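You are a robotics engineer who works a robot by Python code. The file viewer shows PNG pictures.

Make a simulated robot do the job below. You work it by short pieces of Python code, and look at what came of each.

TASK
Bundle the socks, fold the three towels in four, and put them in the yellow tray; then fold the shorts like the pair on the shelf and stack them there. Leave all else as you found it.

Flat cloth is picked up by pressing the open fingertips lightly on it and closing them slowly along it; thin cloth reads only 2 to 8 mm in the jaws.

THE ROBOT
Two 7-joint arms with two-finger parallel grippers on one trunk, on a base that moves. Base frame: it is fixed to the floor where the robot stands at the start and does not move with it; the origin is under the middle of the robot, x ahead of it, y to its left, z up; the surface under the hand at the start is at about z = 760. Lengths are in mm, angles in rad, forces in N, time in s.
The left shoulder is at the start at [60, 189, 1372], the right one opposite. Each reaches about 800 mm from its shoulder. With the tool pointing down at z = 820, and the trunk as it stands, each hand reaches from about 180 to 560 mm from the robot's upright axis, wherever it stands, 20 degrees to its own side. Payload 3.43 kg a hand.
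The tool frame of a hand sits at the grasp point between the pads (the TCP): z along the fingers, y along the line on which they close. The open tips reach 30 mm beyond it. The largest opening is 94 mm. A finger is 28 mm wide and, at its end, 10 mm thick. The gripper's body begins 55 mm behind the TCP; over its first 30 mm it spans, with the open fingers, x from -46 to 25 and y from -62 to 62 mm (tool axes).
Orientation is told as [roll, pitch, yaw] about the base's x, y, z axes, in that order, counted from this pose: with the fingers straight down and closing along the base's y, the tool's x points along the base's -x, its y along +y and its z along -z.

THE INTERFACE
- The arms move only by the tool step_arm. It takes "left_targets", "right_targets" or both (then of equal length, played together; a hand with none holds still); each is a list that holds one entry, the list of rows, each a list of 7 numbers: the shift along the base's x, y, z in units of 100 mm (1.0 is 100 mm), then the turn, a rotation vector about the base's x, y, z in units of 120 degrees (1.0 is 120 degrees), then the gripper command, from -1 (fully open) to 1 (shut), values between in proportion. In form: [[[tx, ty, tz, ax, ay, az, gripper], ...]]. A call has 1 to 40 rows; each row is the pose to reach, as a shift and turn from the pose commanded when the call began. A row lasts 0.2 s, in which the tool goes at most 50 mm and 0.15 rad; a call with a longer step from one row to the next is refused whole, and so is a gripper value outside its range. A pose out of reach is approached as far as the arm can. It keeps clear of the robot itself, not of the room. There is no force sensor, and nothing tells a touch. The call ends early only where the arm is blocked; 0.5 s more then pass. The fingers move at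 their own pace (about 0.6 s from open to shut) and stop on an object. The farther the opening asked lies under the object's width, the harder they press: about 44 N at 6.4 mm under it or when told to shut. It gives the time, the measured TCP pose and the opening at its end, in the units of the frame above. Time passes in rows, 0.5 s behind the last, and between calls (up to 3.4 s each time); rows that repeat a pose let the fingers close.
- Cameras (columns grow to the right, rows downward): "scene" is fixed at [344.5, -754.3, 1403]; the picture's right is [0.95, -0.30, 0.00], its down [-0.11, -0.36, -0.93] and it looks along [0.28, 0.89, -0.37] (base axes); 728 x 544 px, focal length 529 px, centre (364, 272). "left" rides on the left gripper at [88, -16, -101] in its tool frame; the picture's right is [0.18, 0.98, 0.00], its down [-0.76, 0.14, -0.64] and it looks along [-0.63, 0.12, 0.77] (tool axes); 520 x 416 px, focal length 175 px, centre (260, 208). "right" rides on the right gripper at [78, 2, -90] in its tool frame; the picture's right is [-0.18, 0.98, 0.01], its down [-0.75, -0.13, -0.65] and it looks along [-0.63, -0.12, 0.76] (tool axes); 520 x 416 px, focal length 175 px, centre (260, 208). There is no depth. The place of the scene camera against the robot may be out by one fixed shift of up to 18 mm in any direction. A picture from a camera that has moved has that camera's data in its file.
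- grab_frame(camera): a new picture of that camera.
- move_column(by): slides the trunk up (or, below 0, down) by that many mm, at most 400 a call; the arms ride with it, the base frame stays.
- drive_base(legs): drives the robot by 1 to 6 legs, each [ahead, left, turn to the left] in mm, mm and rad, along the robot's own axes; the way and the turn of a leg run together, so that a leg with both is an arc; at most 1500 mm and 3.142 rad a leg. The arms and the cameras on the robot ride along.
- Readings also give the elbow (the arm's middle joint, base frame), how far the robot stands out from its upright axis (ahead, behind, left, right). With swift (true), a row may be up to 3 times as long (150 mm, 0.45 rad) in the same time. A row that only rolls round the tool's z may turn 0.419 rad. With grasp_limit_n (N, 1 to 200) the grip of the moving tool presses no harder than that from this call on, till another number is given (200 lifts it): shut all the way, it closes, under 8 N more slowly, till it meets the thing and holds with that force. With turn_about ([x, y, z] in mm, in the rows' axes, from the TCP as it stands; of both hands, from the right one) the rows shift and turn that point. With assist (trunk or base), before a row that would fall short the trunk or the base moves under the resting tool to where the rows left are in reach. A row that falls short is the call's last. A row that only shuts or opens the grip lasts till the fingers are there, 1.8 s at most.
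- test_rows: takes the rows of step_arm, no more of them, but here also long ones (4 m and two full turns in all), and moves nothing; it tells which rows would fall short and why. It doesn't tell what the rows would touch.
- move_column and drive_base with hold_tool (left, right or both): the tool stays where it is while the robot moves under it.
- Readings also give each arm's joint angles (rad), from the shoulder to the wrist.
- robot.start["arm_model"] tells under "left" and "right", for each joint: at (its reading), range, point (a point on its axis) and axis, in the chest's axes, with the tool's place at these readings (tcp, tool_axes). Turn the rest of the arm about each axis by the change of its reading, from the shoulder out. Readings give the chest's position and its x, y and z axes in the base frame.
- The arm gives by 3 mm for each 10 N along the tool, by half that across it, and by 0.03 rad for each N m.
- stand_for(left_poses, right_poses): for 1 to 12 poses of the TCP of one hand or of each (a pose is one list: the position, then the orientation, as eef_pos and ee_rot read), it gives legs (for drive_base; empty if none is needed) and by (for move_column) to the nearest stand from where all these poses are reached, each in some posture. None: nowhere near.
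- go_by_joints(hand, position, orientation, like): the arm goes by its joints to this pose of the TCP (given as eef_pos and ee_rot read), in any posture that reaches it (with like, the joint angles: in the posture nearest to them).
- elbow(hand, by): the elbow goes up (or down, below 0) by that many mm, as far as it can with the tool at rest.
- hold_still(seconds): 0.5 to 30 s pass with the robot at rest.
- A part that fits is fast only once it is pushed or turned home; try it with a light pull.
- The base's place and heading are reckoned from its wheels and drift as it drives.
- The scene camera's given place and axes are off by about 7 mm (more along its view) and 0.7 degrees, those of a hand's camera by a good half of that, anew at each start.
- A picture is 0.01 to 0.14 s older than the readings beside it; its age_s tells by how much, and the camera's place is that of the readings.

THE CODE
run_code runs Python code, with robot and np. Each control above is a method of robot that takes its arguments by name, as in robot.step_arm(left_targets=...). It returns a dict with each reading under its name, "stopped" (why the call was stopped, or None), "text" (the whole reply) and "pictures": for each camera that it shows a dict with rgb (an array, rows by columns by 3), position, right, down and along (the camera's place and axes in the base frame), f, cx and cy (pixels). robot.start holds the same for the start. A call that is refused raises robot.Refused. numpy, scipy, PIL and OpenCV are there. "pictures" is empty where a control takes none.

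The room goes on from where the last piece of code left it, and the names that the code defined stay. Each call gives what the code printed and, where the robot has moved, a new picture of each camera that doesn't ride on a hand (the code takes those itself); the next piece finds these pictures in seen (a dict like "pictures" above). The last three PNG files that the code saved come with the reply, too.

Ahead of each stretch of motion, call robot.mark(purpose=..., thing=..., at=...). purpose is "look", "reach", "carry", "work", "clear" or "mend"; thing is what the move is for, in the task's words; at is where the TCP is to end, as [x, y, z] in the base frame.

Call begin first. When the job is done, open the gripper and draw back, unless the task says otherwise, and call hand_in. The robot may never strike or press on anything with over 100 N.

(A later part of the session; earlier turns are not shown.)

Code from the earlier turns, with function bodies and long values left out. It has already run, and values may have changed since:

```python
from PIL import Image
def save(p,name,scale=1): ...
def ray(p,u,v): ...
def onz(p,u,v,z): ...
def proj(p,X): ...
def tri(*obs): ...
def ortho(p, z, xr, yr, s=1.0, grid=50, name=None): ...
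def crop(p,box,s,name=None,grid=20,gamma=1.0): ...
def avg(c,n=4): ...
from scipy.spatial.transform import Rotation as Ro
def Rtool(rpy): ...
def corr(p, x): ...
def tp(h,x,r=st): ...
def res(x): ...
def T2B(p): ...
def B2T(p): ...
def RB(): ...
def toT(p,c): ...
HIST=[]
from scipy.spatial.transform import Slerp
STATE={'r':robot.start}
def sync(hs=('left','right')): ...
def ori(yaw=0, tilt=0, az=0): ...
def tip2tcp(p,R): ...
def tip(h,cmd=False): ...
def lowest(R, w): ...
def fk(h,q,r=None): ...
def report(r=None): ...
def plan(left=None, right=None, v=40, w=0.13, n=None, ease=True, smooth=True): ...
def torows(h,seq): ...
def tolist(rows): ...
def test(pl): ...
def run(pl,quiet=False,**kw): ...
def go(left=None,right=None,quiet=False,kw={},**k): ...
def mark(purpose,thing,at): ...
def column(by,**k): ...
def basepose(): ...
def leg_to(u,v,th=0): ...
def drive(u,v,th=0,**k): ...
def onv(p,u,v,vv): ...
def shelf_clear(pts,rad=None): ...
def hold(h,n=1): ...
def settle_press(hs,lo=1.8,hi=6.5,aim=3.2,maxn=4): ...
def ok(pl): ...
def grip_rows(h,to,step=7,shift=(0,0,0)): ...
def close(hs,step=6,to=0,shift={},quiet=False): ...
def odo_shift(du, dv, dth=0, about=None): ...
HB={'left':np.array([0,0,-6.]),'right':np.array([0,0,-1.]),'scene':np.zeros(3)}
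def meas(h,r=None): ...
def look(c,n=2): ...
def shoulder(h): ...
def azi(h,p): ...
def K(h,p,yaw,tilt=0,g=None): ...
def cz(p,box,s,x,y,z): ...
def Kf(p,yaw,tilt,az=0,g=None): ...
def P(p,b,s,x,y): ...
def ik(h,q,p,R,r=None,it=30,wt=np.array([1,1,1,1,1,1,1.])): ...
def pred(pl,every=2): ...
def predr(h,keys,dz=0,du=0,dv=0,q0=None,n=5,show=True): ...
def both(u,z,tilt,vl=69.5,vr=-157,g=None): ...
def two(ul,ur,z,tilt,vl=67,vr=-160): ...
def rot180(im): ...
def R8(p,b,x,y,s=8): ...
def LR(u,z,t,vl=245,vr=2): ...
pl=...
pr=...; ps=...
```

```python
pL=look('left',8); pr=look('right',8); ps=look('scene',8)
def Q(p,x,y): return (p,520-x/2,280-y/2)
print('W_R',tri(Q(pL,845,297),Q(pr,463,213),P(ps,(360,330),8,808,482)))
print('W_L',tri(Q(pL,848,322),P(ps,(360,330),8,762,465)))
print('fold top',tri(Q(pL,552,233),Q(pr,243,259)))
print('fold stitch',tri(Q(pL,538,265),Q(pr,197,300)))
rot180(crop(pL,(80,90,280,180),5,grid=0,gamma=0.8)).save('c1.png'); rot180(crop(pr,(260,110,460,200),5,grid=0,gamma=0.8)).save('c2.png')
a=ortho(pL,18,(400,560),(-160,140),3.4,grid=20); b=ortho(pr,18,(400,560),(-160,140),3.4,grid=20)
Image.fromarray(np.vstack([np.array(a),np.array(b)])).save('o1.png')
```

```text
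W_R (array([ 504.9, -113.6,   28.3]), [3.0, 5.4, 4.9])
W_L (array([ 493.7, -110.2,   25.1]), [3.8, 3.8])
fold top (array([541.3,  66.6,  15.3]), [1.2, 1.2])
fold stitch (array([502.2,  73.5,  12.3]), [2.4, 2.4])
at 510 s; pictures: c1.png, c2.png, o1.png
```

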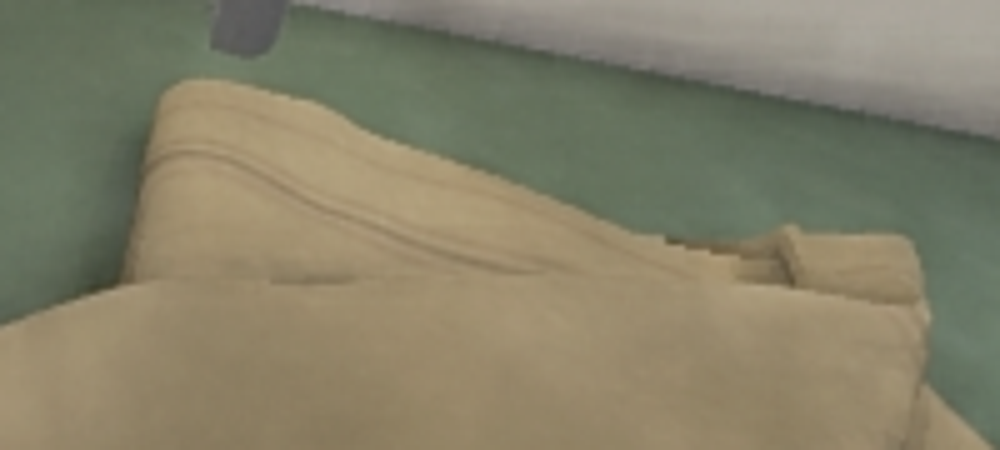

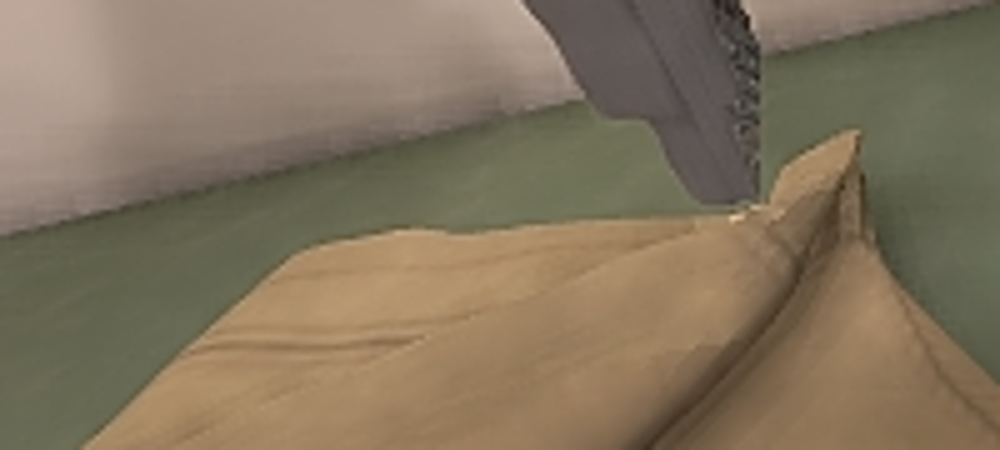

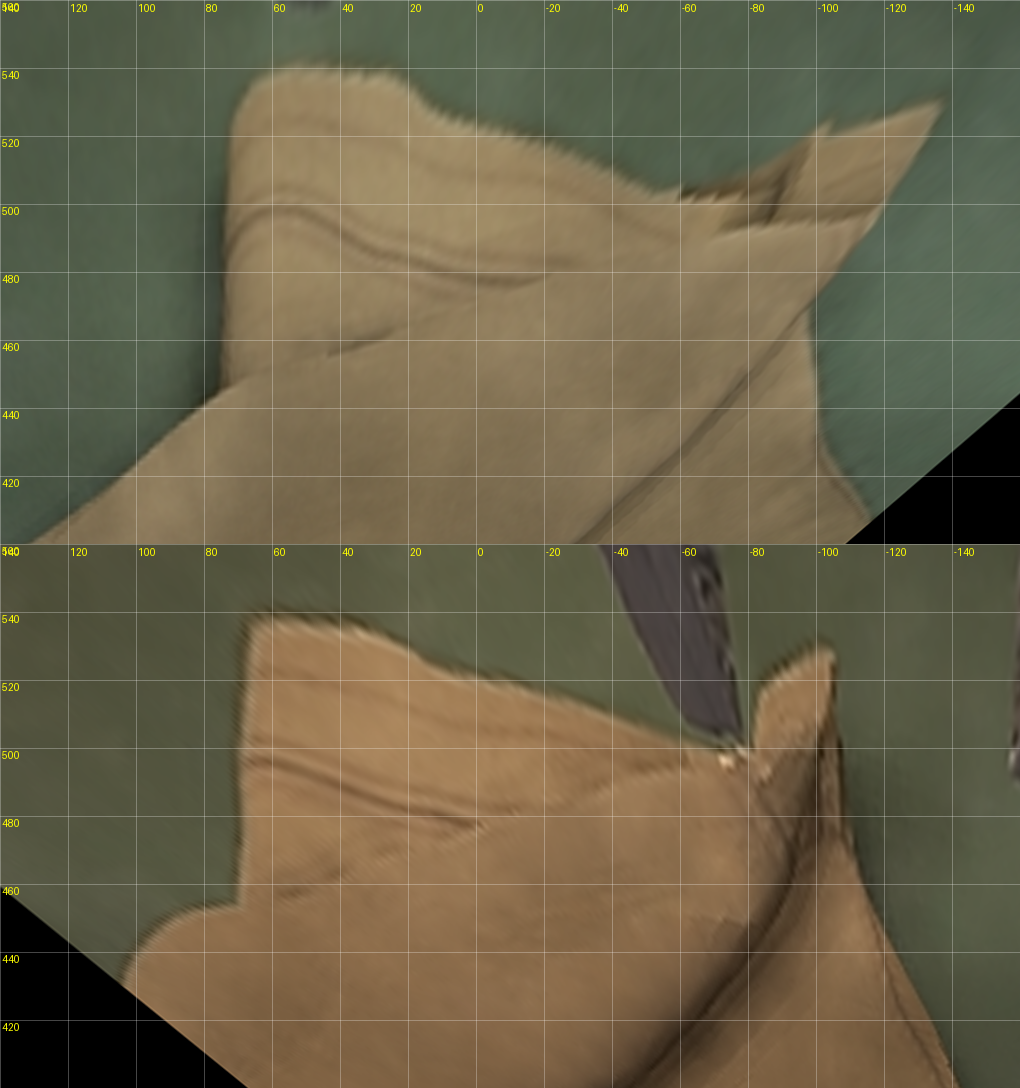

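```python
mark('reach','shorts',[496,-94,10])
pl=plan(left=[K('left',[495,66,58],0,39,48),K('left',[518,55,34],0,36,48),K('left',[525,54,9.5],0,34,48)],right=[K('right',[468,-104,62],0,36,48),K('right',[488,-96,40],0,34,48),K('right',[496,-95,10],0,33,48)],v=[24,16,9])
pred(pl)
if ok(pl):
    run(pl,quiet=True)
    settle_press(['left','right'])
    pL=look('left',3); pr=look('right',3)
    rot180(crop(pL,(140,80,380,260),4,grid=0,gamma=0.7)).save('l.png'); rot180(crop(pr,(160,80,400,260),4,grid=0,gamma=0.7)).save('r.png')
```

```text
left shelf [24, 21, 21, 21, 20, 23, 26, 30, 32, 33] res 0 j6 [0.05, 0.06, 0.17, 0.24, 0.28] q end [-0.11  1.21  0.09  0.96 -0.    0.29  0.11]
right shelf [35, 31, 30, 29, 29, 31, 35, 39, 42, 44] res 0 j6 [0.13, 0.14, 0.22, 0.26, 0.27] q end [-0.24  1.1   0.27  0.92  0.    0.28  0.23]
10 rows: every row is in reach
pressed: {'left': (np.float64(13.4), np.float64(3.8)), 'right': (np.float64(11.4), np.float64(4.3))}
at 513 s; pictures: scene, l.png, r.png
```

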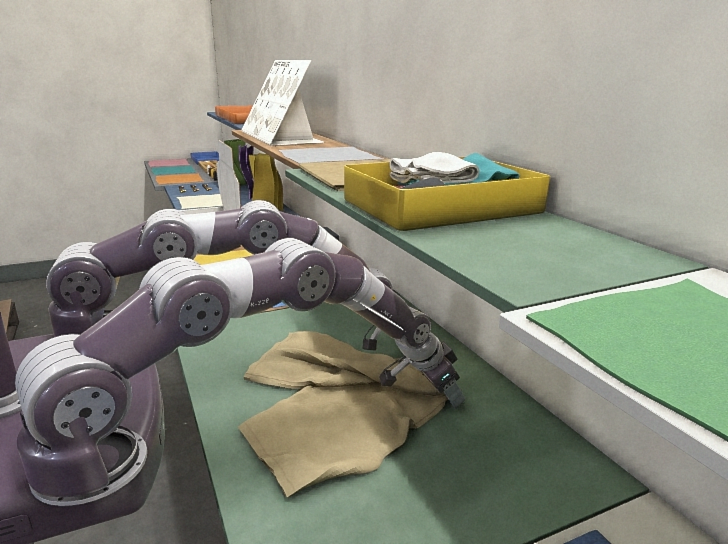

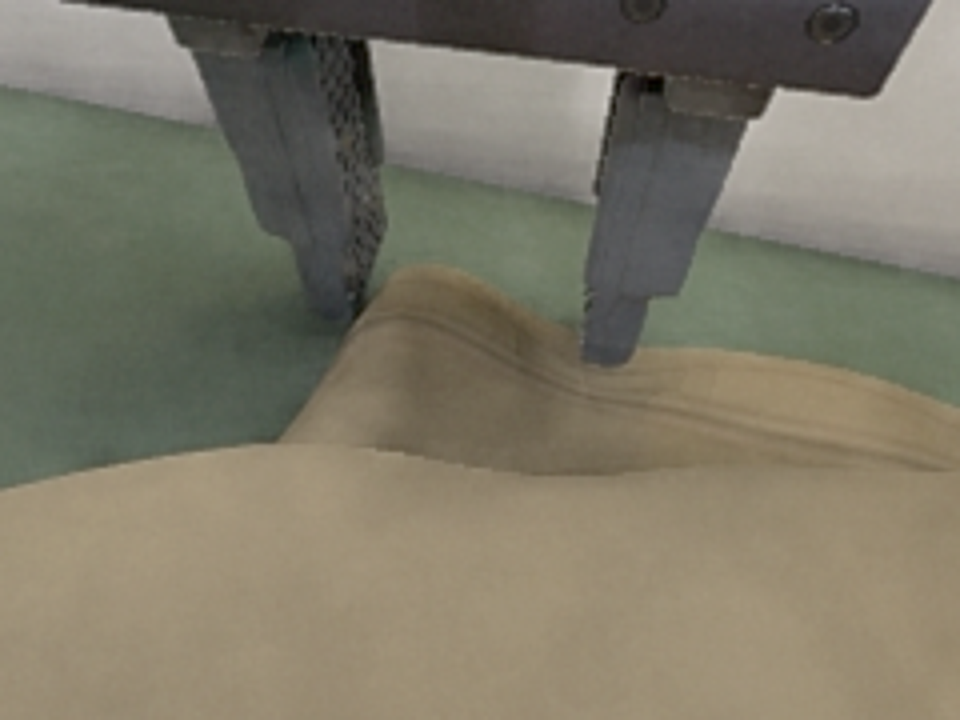

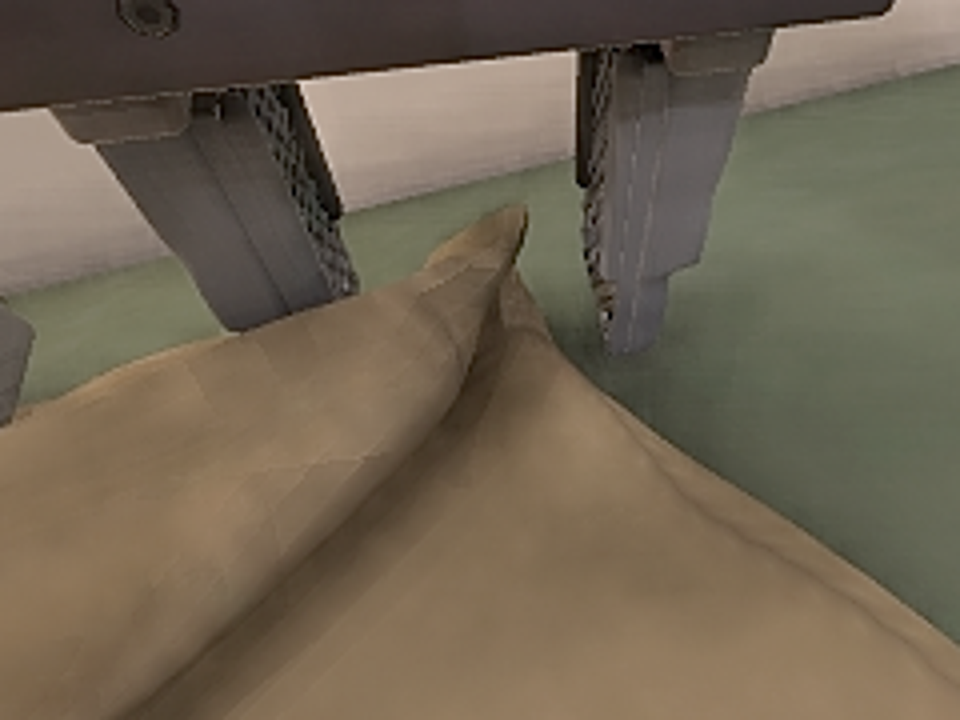

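```python
close(['left','right'],shift={'left':(0,-14,-0.5),'right':(-2,16,-0.5)})
pL=look('left',3); pr=look('right',3)
rot180(crop(pL,(140,80,380,260),4,grid=0,gamma=0.7)).save('l.png'); rot180(crop(pr,(160,80,400,260),4,grid=0,gamma=0.7)).save('r.png')
```

```text
left tip [525.6  40.3  13.2] err [0.5 0.2 4.1] [-0.    -0.003  0.005] open 8.3 elbow [162.  87. 357.] shelf 33 q [-0.14  1.21  0.09  0.95 -0.06  0.3   0.2 ]
right tip [495.1 -79.4  12.2] err [ 1.  -0.5  5.5] [ 0.004 -0.007 -0.003] open 8.6 elbow [ 147. -168.  361.] shelf 46 q [-0.26  1.1   0.27  0.91 -0.06  0.27  0.32]
t 514.9 base [-201.  -60.] -0.004 shoulder z 291
at 517 s; pictures: scene, l.png, r.png
```

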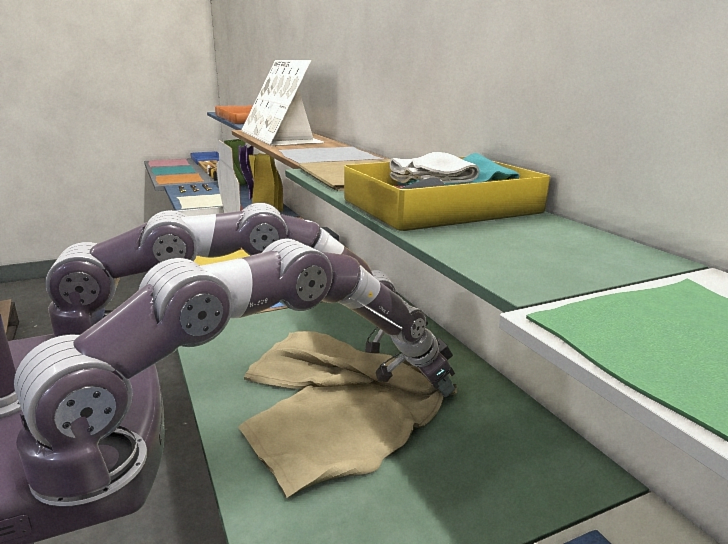

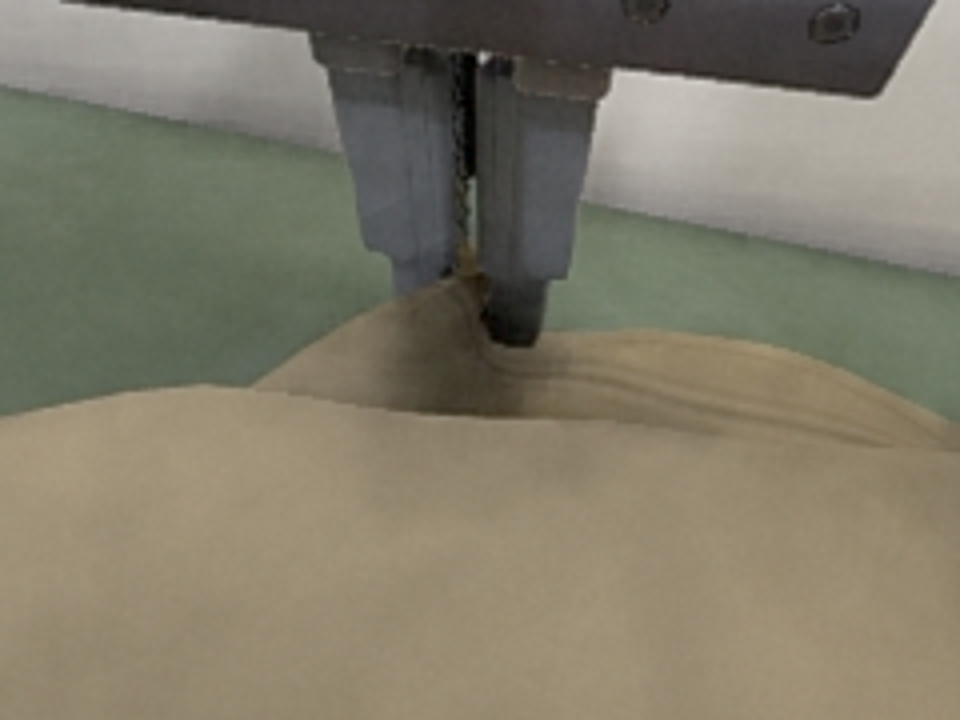

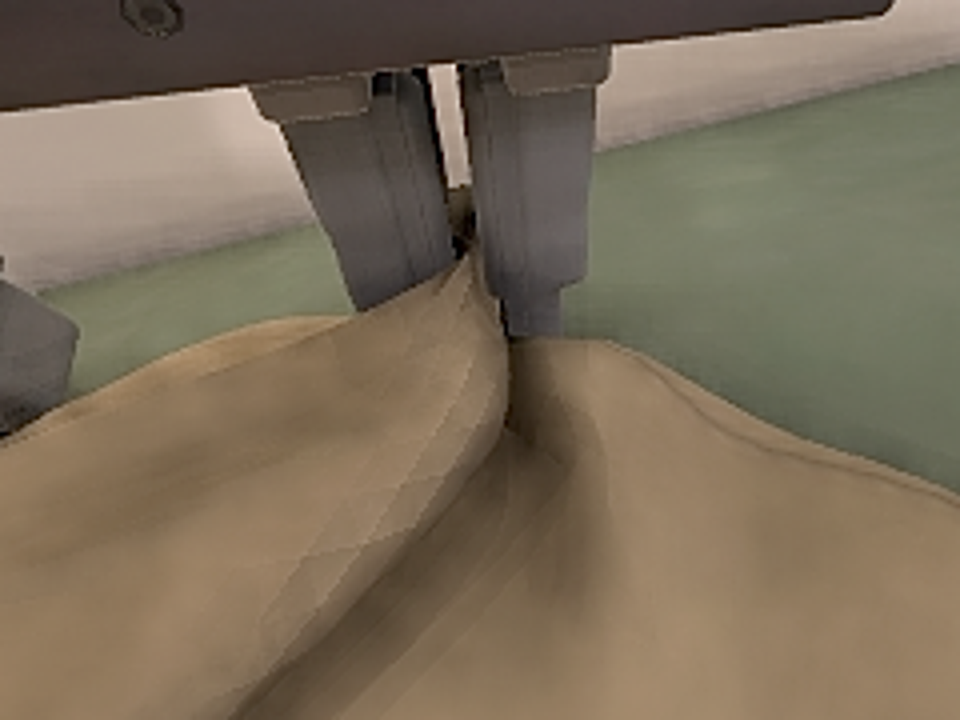

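```python
mark('work','shorts',[150,-20,540])
L=[K('left',[505,44,42],0,37),K('left',[415,46,90],0,33),K('left',[310,46,165],0,25),K('left',[250,46,262],0,22)]
R=[K('right',[482,-84,40],0,36),K('right',[405,-86,88],0,33),K('right',[308,-86,163],0,25),K('right',[250,-86,260],0,22)]
pl=plan(left=L,right=R,v=[16,30,34,32])
pred(pl)
if ok(pl):
    run(pl)
    pL=look('left',2); pr=look('right',2)
    rot180(crop(pL,(0,0,520,280),2,grid=0,gamma=0.85)).save('l.png'); rot180(crop(pr,(0,0,520,280),2,grid=0,gamma=0.85)).save('r.png')
```

```text
left shelf [33, 28, 24, 20, 22, 28, 34, 39, 44, 48, 51, 60, 73, 84, 90] res 0 j6 [0.29, 0.17, 0.12, 0.1, 0.18, 0.33, 0.5, 0.63] q end [-0.21  0.04  0.14  1.95  0.    0.63  0.21]
right shelf [46, 42, 38, 34, 34, 39, 44, 46, 48, 51, 53, 59, 70, 80, 85] res 0 j6 [0.27, 0.19, 0.16, 0.14, 0.23, 0.37, 0.53, 0.65] q end [-0.39  0.02  0.32  1.76  0.    0.65  0.39]
15 rows: every row is in reach
left tip [249.8  44.9 262.1] err [-0.4 -0.9 -0. ] [-0.006 -0.005 -0.001] open 8.3 elbow [-82. 117. 600.] shelf 93 q [-0.21  0.01  0.16  1.95  0.    0.62  0.21]
right tip [249.3 -84.9 259.6] err [-0.8  0.8 -0.5] [ 0.009 -0.004  0.001] open 8.6 elbow [ -67. -214.  588.] shelf 89 q [-0.39  0.    0.33  1.78  0.01  0.64  0.38]
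t 520.1 base [-201.  -60.] -0.004 shoulder z 290
at 521 s; pictures: scene, l.png, r.png
```

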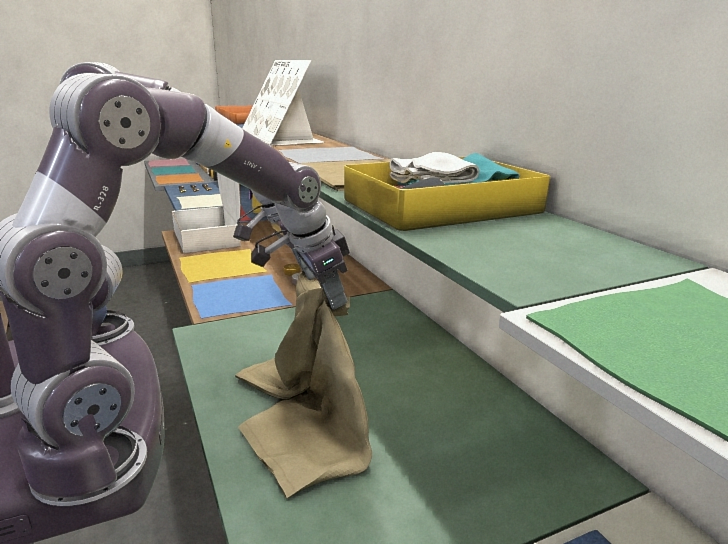

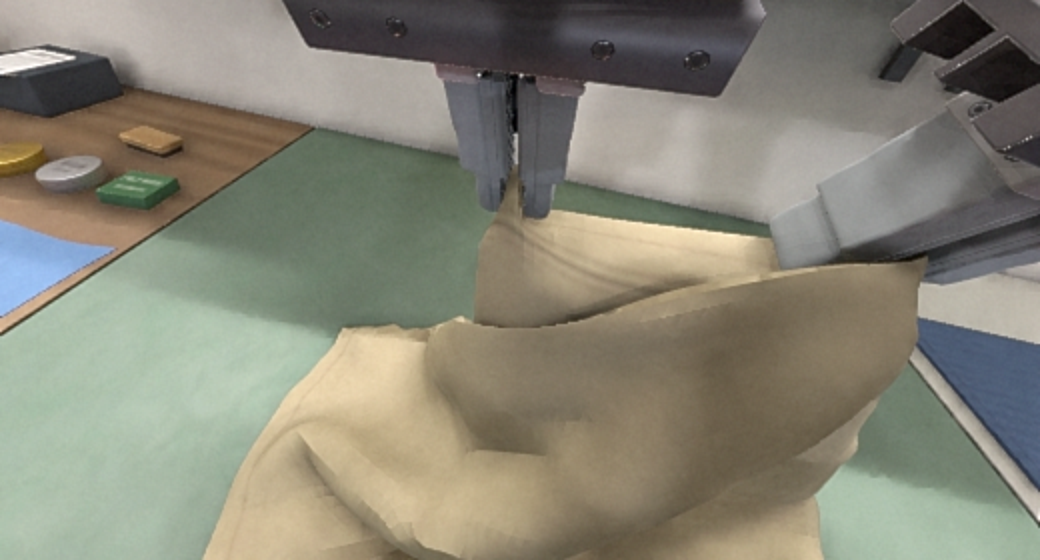

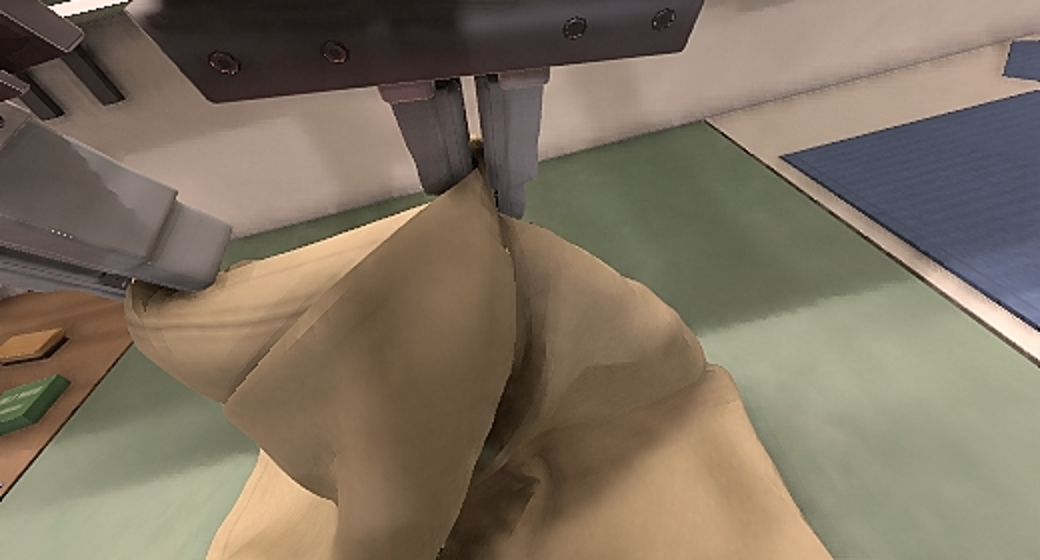

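```python
column(350)
pL=look('left',3); pr=look('right',3); ps=look('scene',4)
rot180(crop(pL,(0,0,520,280),2,grid=0,gamma=0.85)).save('l.png'); rot180(crop(pr,(0,0,520,280),2,grid=0,gamma=0.85)).save('r.png'); crop(ps,(220,40,420,420),2.8,'c1.png',grid=0,gamma=0.8)
```

```text
left tip [250.4  44.6 610.5] err [0. 0. 0.] [0. 0. 0.] open 8.3 elbow [-82. 117. 947.] shelf 358 q [-0.21  0.02  0.14  1.96  0.    0.63  0.21]
right tip [250.2 -84.8 607.9] err [0. 0. 0.] [0. 0. 0.] open 8.6 elbow [ -65. -214.  937.] shelf 350 q [-0.39  0.03  0.28  1.8   0.01  0.64  0.38]
t 525.1 base [-201.  -60.] -0.004 shoulder z 637
at 531 s; pictures: scene, l.png, r.png, c1.png
```

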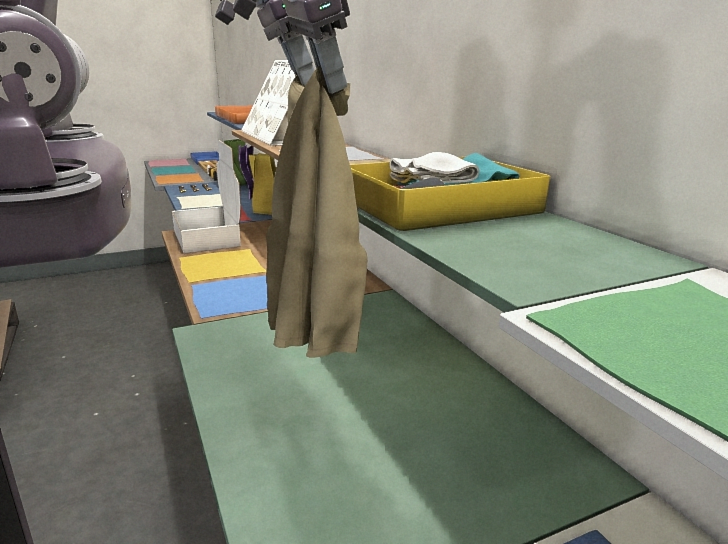

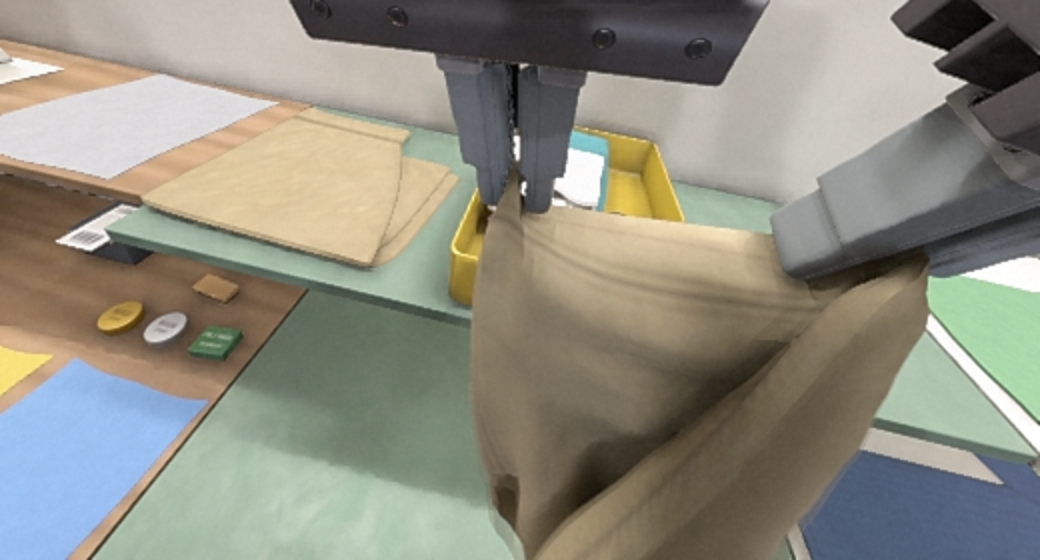

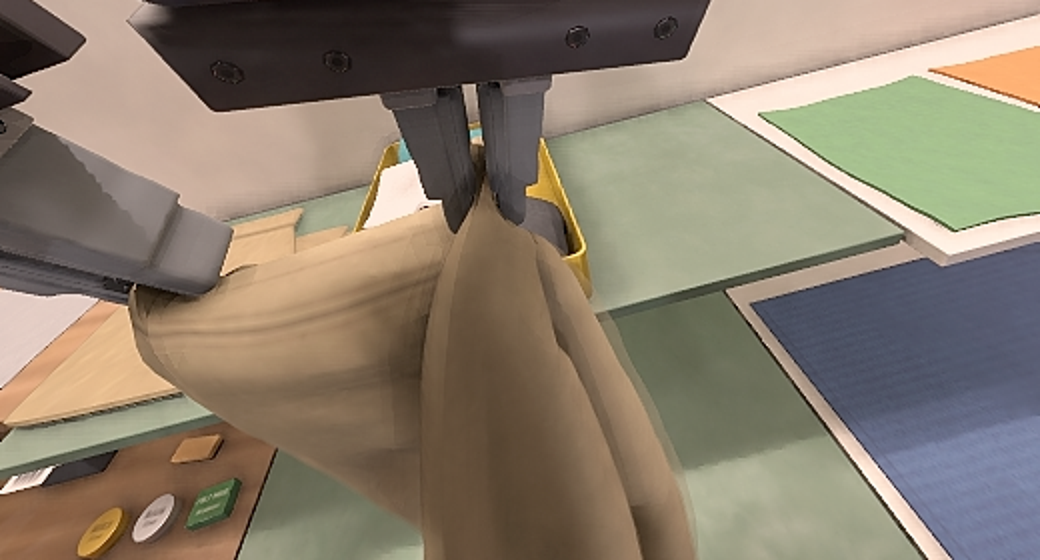

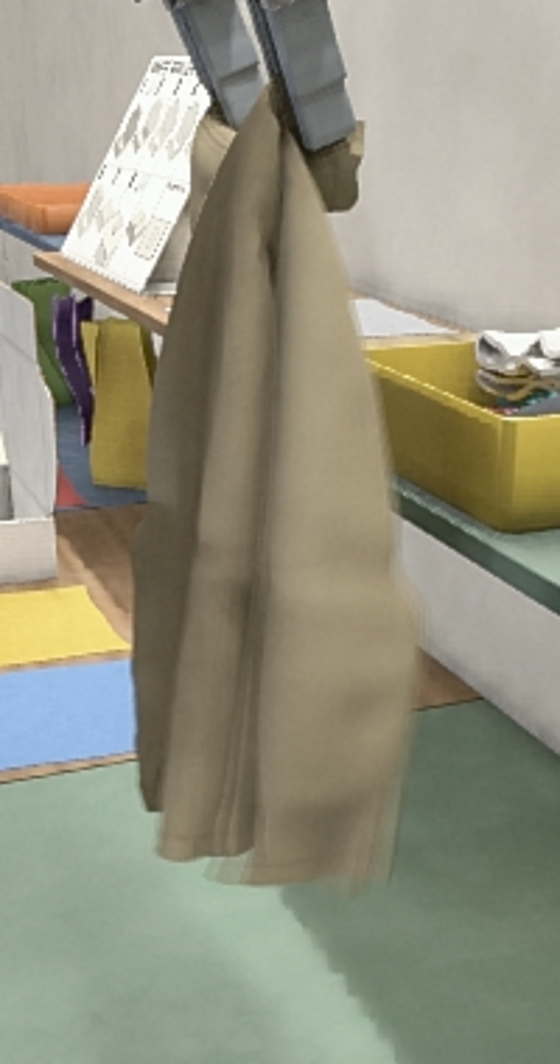

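```python
def segd(a0,a1,b0,b1):
    A=np.linspace(a0,a1,10)[:,None]; B=np.linspace(b0,b1,10)[None]; return np.linalg.norm(A-B,axis=2).min()
def boxpts(p,R):
    g=np.array([[x,y,z] for x in(-46,-10,25) for y in(-62,-30,0,30,62) for z in(-55,-85,-115)]+[[x,y,z] for x in(60,85,105) for y in(-30,15) for z in(-85,-120)])
    return p+g@R.T
def armgap(PL,RL,PR,RR):
    rad=[58,57,50,40,42,40]; best=1e9
    for i in range(1,6):
        for j in range(1,6): best=min(best,segd(PL[i],PL[i+1],PR[j],PR[j+1])-rad[i-1]-rad[j-1])
    bl,br=boxpts(PL[-1],RL),boxpts(PR[-1],RR)
    body=np.linalg.norm(bl[:,None]-br[None],axis=2).min()
    for B_,P_ in((bl,PR),(br,PL)):
        for j in range(3,6): best=min(best,np.linalg.norm(B_[:,None]-np.linspace(P_[j],P_[j+1],8)[None],axis=2).min()-rad[j-1])
    return round(best),round(body)
def sim(keysL,keysR,d=(0,0,0),q0=None,n=3):
    r=dict(STATE['r']); r['chest position']=list(np.array(r['chest position'])+RB()@np.array(d,float))
    q=dict(q0) if q0 else {h:np.array(r[h+'_joint angles']) for h in('left','right')}
    cur={}
    for h in q: pts,R=fk(h,q[h],r); cur[h]=(pts[-1]+HB[h],R)
    for kl,kr in zip(keysL,keysR):
        o=[]
        for s in np.linspace(0,1,n+1)[1:]:
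            F={};es=[]
            for h,k in(('left',kl),('right',kr)):
                p1=np.array(k[0],float)-30*k[1][:,2]; sl=Slerp([0,1],Ro.from_matrix(np.array([cur[h][1],k[1]])))
                q[h],e=ik(h,q[h],cur[h][0]+(p1-cur[h][0])*s,sl(s).as_matrix(),r); F[h]=fk(h,q[h],r); es.append(round(e))
            o.append((es,armgap(*F['left'],*F['right']),round(min(shelf_clear(F[h][0]) for h in F))))
        for h,k in(('left',kl),('right',kr)): cur[h]=(np.array(k[0],float)-30*k[1][:,2],k[1])
        print(np.round(kl[0]),np.round(kr[0]),'res',max(max(x[0]) for x in o),'gap',min(x[1][0] for x in o),min(x[1][1] for x in o),'shelf',min(x[2] for x in o),'qL',q['left'].round(1)[[0,3,4,5,6]],'qR',q['right'].round(1)[[0,3,4,5,6]])
    return q
def KB(h,p,yaw,tilt,base,g=None):
    sv=base[1]+(189 if h=='left' else -189); su=base[0]+58
    return (p,ori(yaw,tilt,np.degrees(np.arctan2(p[1]-sv,p[0]-su))),g)
def pair(c,rot,tl,tr,base,half=65,dz=0):
    a=np.radians(rot); e=np.array([-np.sin(a),np.cos(a),0])*half; c=np.array(c,float)
    return KB('left',c+e-[0,0,dz/2],rot,tl,base),KB('right',c-e+[0,0,dz/2],rot,tr,base)
b=(-300,150)
rot=[pair([165,235,630],28,26,24,b,dz=6),pair([180,290,650],58,28,26,b,dz=12),pair([190,345,668],88,30,28,b,dz=16)]
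q=sim([k[0] for k in rot],[k[1] for k in rot],d=(-99,210,0))
lay=[pair([190,300,440],87,28,25,b,dz=14),pair([190,200,345],86,26,20,b,dz=10),pair([190,80,225],85,24,14,b,dz=6),pair([190,-45,100],83,22,9,b)]
q=sim([k[0] for k in lay],[k[1] for k in lay],d=(-99,210,-190),q0=q)
```

```text
[134. 292. 627.] [196. 178. 633.] res 0 gap 60 23 shelf 391 qL [-0.1  2.1 -0.   0.6  0.6] qR [-0.5  1.6  0.   0.7 -0. ]
[125. 324. 644.] [235. 256. 656.] res 0 gap 52 27 shelf 392 qL [-0.   2.1 -0.   0.6  1.1] qR [-0.5  1.2  0.   0.9 -0.5]
[125. 347. 660.] [255. 343. 676.] res 43 gap 41 22 shelf 399 qL [ 0.   2.1 -0.   0.6  1.5] qR [-0.7  0.9  0.   1.  -0.9]
[125. 303. 433.] [255. 297. 447.] res 1 gap 39 17 shelf 196 qL [-0.1  2.1 -0.   0.5  1.6] qR [-0.6  1.1  0.   1.  -0.9]
[125. 205. 340.] [255. 195. 350.] res 0 gap 39 16 shelf 119 qL [-0.4  2.1 -0.   0.2  1.9] qR [-0.4  1.4  0.   0.7 -1.1]
[125.  86. 222.] [255.  74. 228.] res 0 gap 39 16 shelf 60 qL [-0.6  1.9 -0.1  0.   2.2] qR [-0.2  1.5  0.   0.5 -1.3]
[125. -37. 100.] [255. -53. 100.] res 0 gap 34 18 shelf 59 qL [-0.8  1.3 -0.   0.1  2.3] qR [ 0.   1.4  0.   0.4 -1.5]
at 531 s; pictures: none, as the robot has not moved
```

```python
report()
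```

```text
left tip [250.4  44.6 610.5] err [0. 0. 0.] [0. 0. 0.] open 8.3 elbow [-82. 117. 947.] shelf 358 q [-0.21  0.02  0.14  1.96  0.    0.63  0.21]
right tip [250.2 -84.8 607.9] err [0. 0. 0.] [0. 0. 0.] open 8.6 elbow [ -65. -214.  937.] shelf 350 q [-0.39  0.03  0.28  1.8   0.01  0.64  0.38]
t 525.1 base [-201.  -60.] -0.004 shoulder z 637
at 531 s; pictures: none, as the robot has not moved
```

```python
s=look('scene',3); save(s,'s.png',1.6)
l=look('left'); r_=look('right')
a=Image.fromarray(l['rgb']).rotate(180).resize((780,624)); b=Image.fromarray(r_['rgb']).rotate(180).resize((780,624))
im=Image.new('RGB',(1560,624)); im.paste(a,(0,0)); im.paste(b,(780,0)); im.save('h.png')
print(len(HIST))
```

```text
297
at 533 s; pictures: s.png, h.png
```

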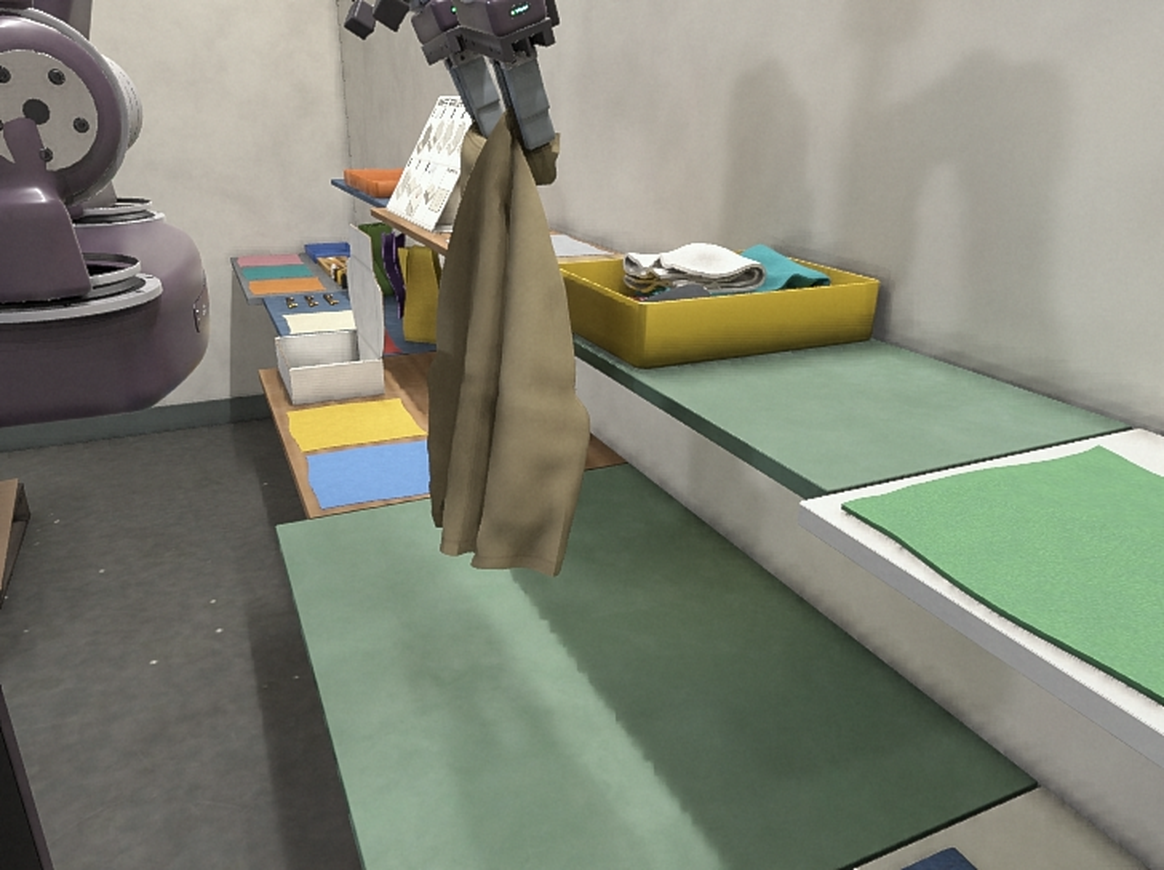

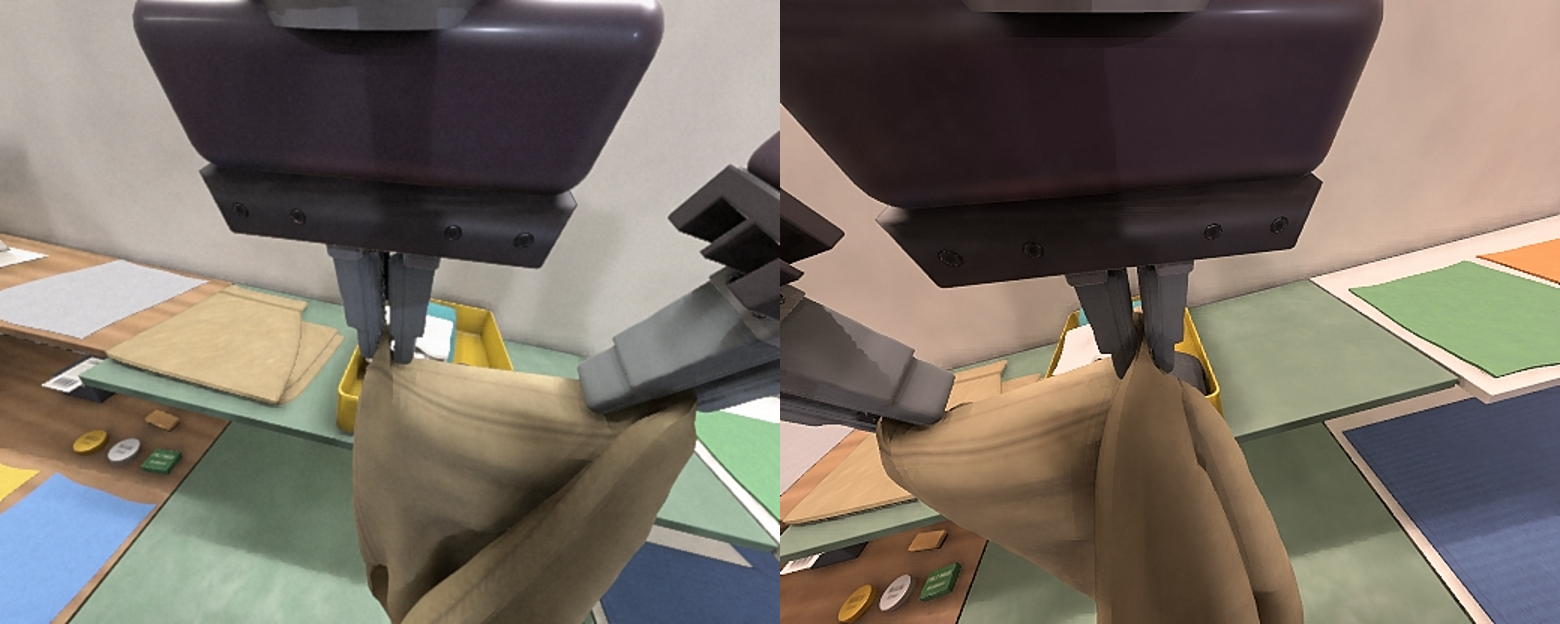

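```python
b=(-300,170)
ks=[pair([165,b[1]+70,620],28,26,26,b,dz=6),pair([180,b[1]+115,630],58,29,30,b,dz=12),pair([190,b[1]+160,640],86,31,34,b,dz=16)]
# arms after the drive: same joints
r0=STATE['r']
d=(b[0]+201,b[1]+60,0)
q=sim([k[0] for k in ks],[k[1] for k in ks],d=d)
d2=(d[0],d[1],-160)
ks2=[pair([190,b[1]+125,420],87,28,28,b,dz=14),pair([190,b[1]+40,330],86,26,22,b,dz=10),pair([190,b[1]-70,215],85,24,14,b,dz=6),pair([190,b[1]-190,90],83,22,9,b)]
q2=sim([k[0] for k in ks2],[k[1] for k in ks2],d=d2,q0=q)
```

```text
[134. 297. 617.] [196. 183. 623.] res 0 gap 60 24 shelf 382 qL [-0.2  2.1 -0.   0.5  0.7] qR [-0.4  1.6  0.   0.7 -0.1]
[125. 319. 624.] [235. 251. 636.] res 0 gap 49 23 shelf 376 qL [-0.1  2.1 -0.   0.5  1.1] qR [-0.5  1.4  0.   0.7 -0.5]
[125. 335. 632.] [255. 325. 648.] res 0 gap 31 12 shelf 376 qL [-0.1  2.2 -0.   0.5  1.6] qR [-0.6  1.2  0.   0.7 -0.9]
[125. 298. 413.] [255. 292. 427.] res 0 gap 32 11 shelf 181 qL [-0.2  2.2 -0.   0.3  1.7] qR [-0.6  1.3  0.   0.7 -1. ]
[125. 215. 325.] [255. 205. 335.] res 0 gap 33 12 shelf 112 qL [-0.4  2.1 -0.   0.1  1.9] qR [-0.4  1.4  0.   0.5 -1.1]
[125. 106. 212.] [255.  94. 218.] res 0 gap 36 13 shelf 60 qL [-0.6  1.6 -0.2  0.   2.3] qR [-0.2  1.4  0.   0.4 -1.3]
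[125. -12.  90.] [255. -28.  90.] res 0 gap 41 19 shelf 61 qL [-0.8  1.1 -0.   0.1  2.2] qR [ 0.   1.2  0.   0.4 -1.5]
at 533 s; pictures: none, as the robot has not moved
```

```python
mark('carry','shorts',[190,330,670])
drive(*b)
pl=plan(left=[k[0] for k in ks],right=[k[1] for k in ks],v=25,w=0.09)
pred(pl); print(ok(pl))
run(pl)
s=look('scene',2); save(s,'s.png',1.6)
l=look('left'); r_=look('right')
def both(l,r_,name='h.png'):
    a=Image.fromarray(l['rgb']).rotate(180).resize((780,624)); b=Image.fromarray(r_['rgb']).rotate(180).resize((780,624))
    im=Image.new('RGB',(1560,624)); im.paste(a,(0,0)); im.paste(b,(780,0)); im.save(name)
both(l,r_)
```

```text
left tip [153.1 277.6 611.7] err [0. 0. 0.] [0. 0. 0.] open 8.3 elbow [-180.  350.  948.] shelf 401 q [-0.21  0.02  0.14  1.96  0.    0.63  0.21]
right tip [152.6 147.8 609.2] err [0. 0. 0.] [0. 0. 0.] open 8.6 elbow [-163.   19.  938.] shelf 392 q [-0.39  0.03  0.28  1.8   0.01  0.64  0.38]
t 535.3 base [-299.  176.] -0.002 shoulder z 638
left shelf [400, 402, 405, 408, 411, 414, 416, 419, 421, 423, 425, 427, 428, 429, 431, 432, 433, 434, 435] res 0 j6 [0.62, 0.59, 0.56, 0.54, 0.52, 0.5, 0.49, 0.48, 0.47, 0.47] q end [-0.08 -0.19  0.17  2.16 -0.02  0.47  1.6 ]
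right shelf [390, 389, 387, 386, 384, 383, 382, 380, 379, 378, 377, 376, 375, 375, 375, 375, 375, 375, 376] res 0 j6 [0.64, 0.64, 0.64, 0.65, 0.65, 0.66, 0.67, 0.68, 0.69, 0.71] q end [-0.6   0.52  0.12  1.2   0.01  0.71 -0.91]
19 rows: every row is in reach
True
left tip [127.1 334.6 632. ] err [ 1.8  0.1 -0. ] [-0.004 -0.003  0.003] open 8.3 elbow [-243.  363.  957.] shelf 436 q [-0.08 -0.21  0.18  2.17 -0.02  0.46  1.6 ]
right tip [252.1 324.9 646.2] err [-2.5 -0.5 -1.7] [-0.002  0.012  0.002] open 7.5 elbow [-78.  98. 888.] shelf 376 q [-0.6   0.5   0.14  1.22  0.01  0.7  -0.91]
t 540.2 base [-299.  176.] -0.002 shoulder z 642
at 542 s; pictures: scene, s.png, h.png
```

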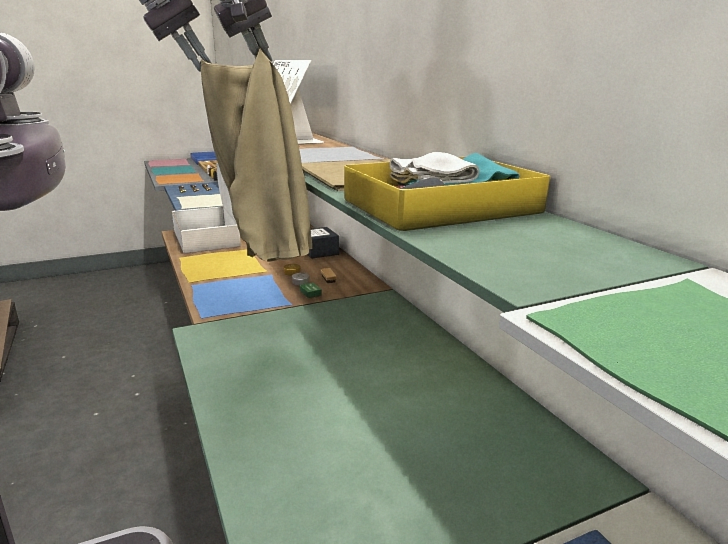

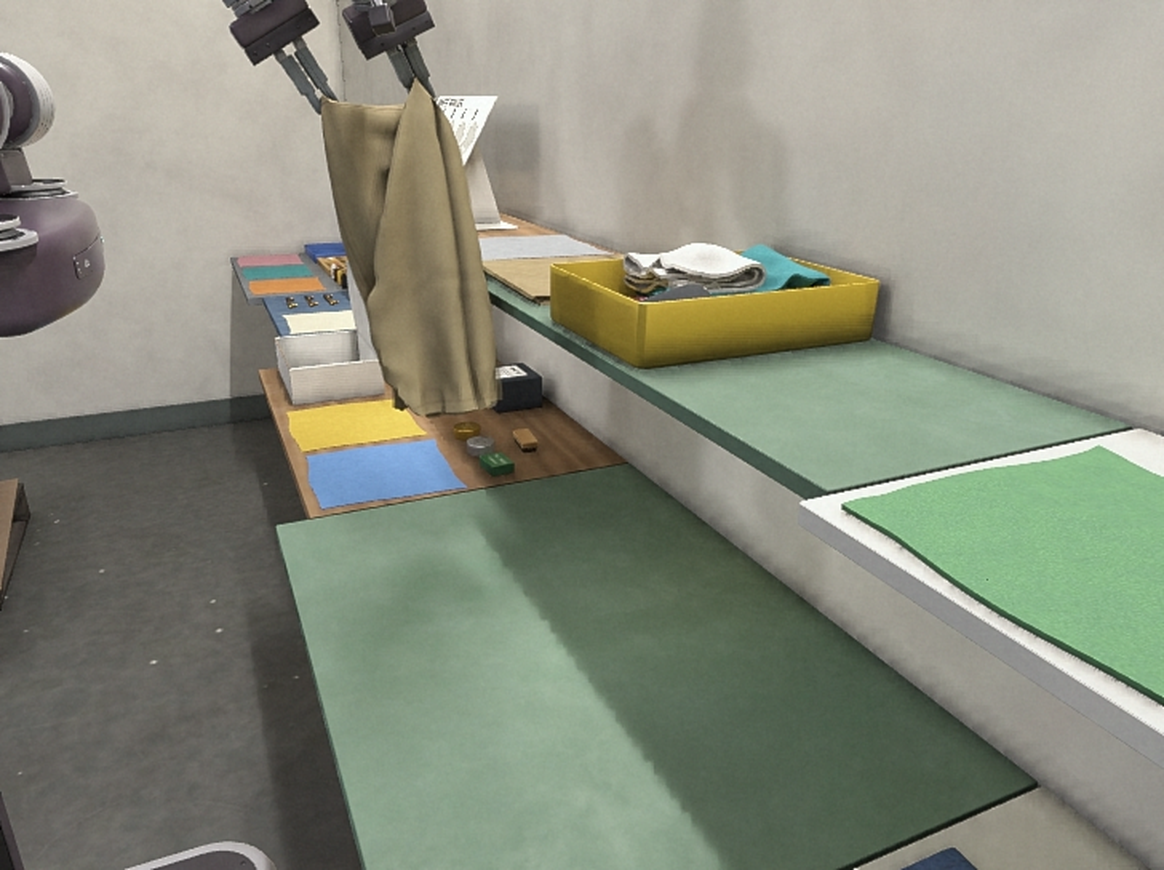

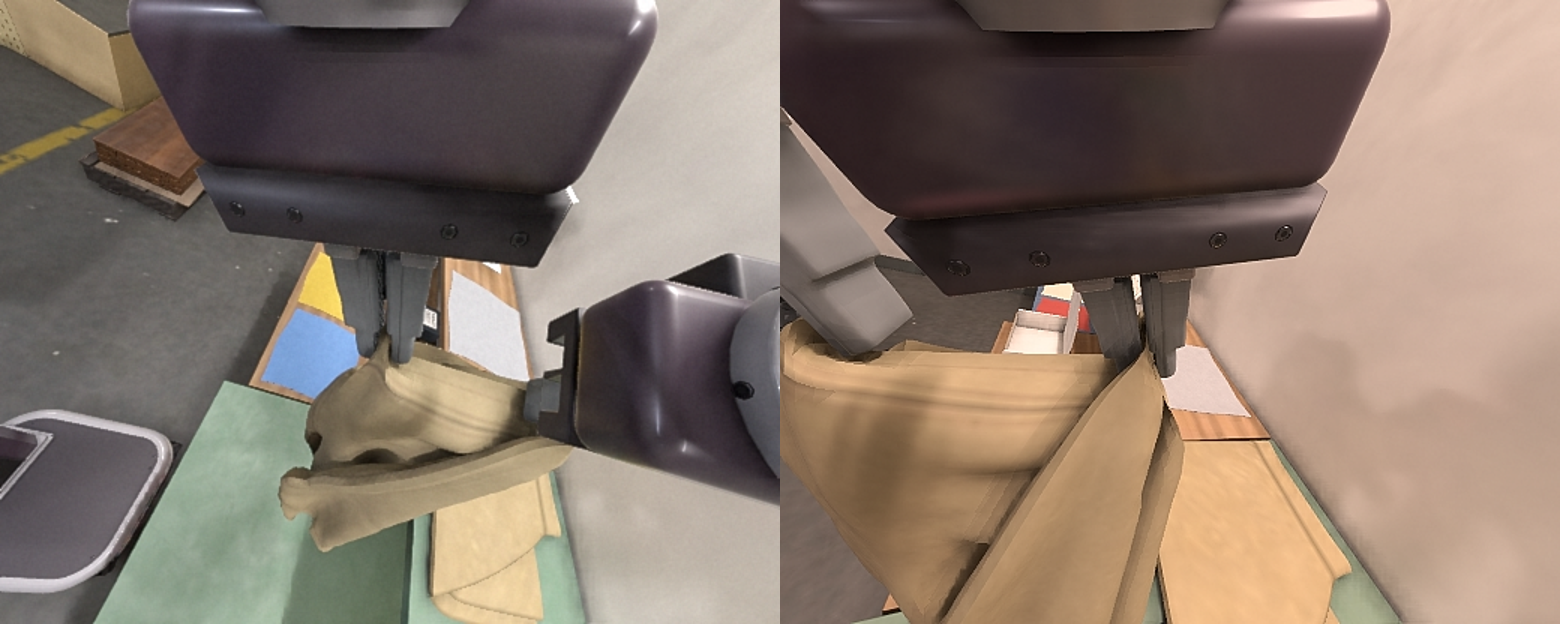

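```python
b=(-299,176)
for px in[(309,237),(310,255),(296,150),(246,250),(225,190)]:
    o,d=ray(s,*px); t=(290-o[1])/d[1]; print(px,(o+t*d).round())
ks2=[pair([190,b[1]+115,425],87,30,28,b,half=62,dz=14),pair([190,b[1]+30,335],86,28,21,b,half=62,dz=10),pair([190,b[1]-80,220],85,25,13,b,half=62,dz=6),pair([190,b[1]-200,90],85,22,8,b,half=62)]
q2=sim([k[0] for k in ks2],[k[1] for k in ks2],d=(0,0,-160))
```

```text
(309, 237) [324. 290. 258.]
(310, 255) [326. 290. 212.]
(296, 150) [299. 290. 466.]
(246, 250) [171. 290. 245.]
(225, 190) [135. 290. 388.]
[128. 294. 418.] [252. 288. 432.] res 0 gap 30 9 shelf 187 qL [-0.2  2.2  0.   0.3  1.7] qR [-0.6  1.3  0.   0.7 -1. ]
[128. 210. 330.] [252. 202. 340.] res 0 gap 32 9 shelf 116 qL [-0.4  2.1  0.   0.   1.9] qR [-0.4  1.4  0.   0.5 -1.1]
[128. 101. 217.] [252.  91. 223.] res 0 gap 36 11 shelf 61 qL [-0.6  1.8 -0.  -0.1  2.1] qR [-0.2  1.4  0.   0.4 -1.3]
[128. -19.  90.] [252. -29.  90.] res 0 gap 29 15 shelf 60 qL [-0.8  1.4  0.1  0.   2.2] qR [ 0.   1.2  0.   0.4 -1.5]
at 542 s; pictures: none, as the robot has not moved
```

```python
mark('work','shorts',[190,-24,120])
column(-160)
pl=plan(left=[k[0] for k in ks2[:2]],right=[k[1] for k in ks2[:2]],v=28,w=0.09)
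pl=plan(left=[k[0] for k in ks2],right=[k[1] for k in ks2],v=28,w=0.09)
pred(pl); print(ok(pl))
s0=look('scene',1)
run(pl)
s=look('scene',2); save(s,'s.png',1.6); save(s0,'s0.png',1.0)
l=look('left'); r_=look('right'); both(l,r_)
```

```text
left tip [127.8 334.  472.7] err [0. 0. 0.] [0. 0. 0.] open 8.3 elbow [-243.  363.  796.] shelf 318 q [-0.08 -0.21  0.19  2.15 -0.02  0.46  1.6 ]
right tip [252.7 324.8 487. ] err [0. 0. 0.] [0. 0. 0.] open 7.5 elbow [-77.  97. 727.] shelf 232 q [-0.6   0.51  0.13  1.22  0.02  0.7  -0.91]
t 544.5 base [-299.  176.] -0.002 shoulder z 481
left shelf [309, 297, 284, 272, 261, 251, 241, 233, 225, 219, 213, 209, 206, 204, 203, 203, 205, 208, 213, 217, 218] res 0 j6 [0.43, 0.3, 0.18, 0.07, -0.01, -0.06, -0.09, -0.08, -0.06, -0.01, 0.02] q end [-0.8   1.11  0.27  1.36  0.13  0.02  2.16]
right shelf [223, 208, 191, 174, 158, 143, 128, 114, 100, 88, 77, 69, 63, 60, 59, 61, 64, 67, 69, 71, 73] res 0 j6 [0.7, 0.67, 0.61, 0.56, 0.51, 0.47, 0.44, 0.4, 0.37, 0.36, 0.36] q end [ 0.03  1.05  0.4   1.18  0.    0.36 -1.51]
21 rows: every row is in reach
True
left tip [128.4 -18.9  89.4] err [ 0.2 -0.3 -0.6] [-0.001 -0.001  0.001] open 8.1 elbow [-28. 140. 552.] shelf 221 q [-0.8   1.12  0.23  1.41  0.18 -0.    2.11]
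right tip [250.  -31.   89.4] err [-1.8 -1.8 -0.6] [ 0.005  0.001 -0.001] open 7.5 elbow [ 55. -26. 545.] shelf 76 q [ 0.03  1.01  0.47  1.16  0.01  0.36 -1.52]
t 550.8 base [-299.  176.] -0.002 shoulder z 482
at 551 s; pictures: scene, s.png, s0.png, h.png
```

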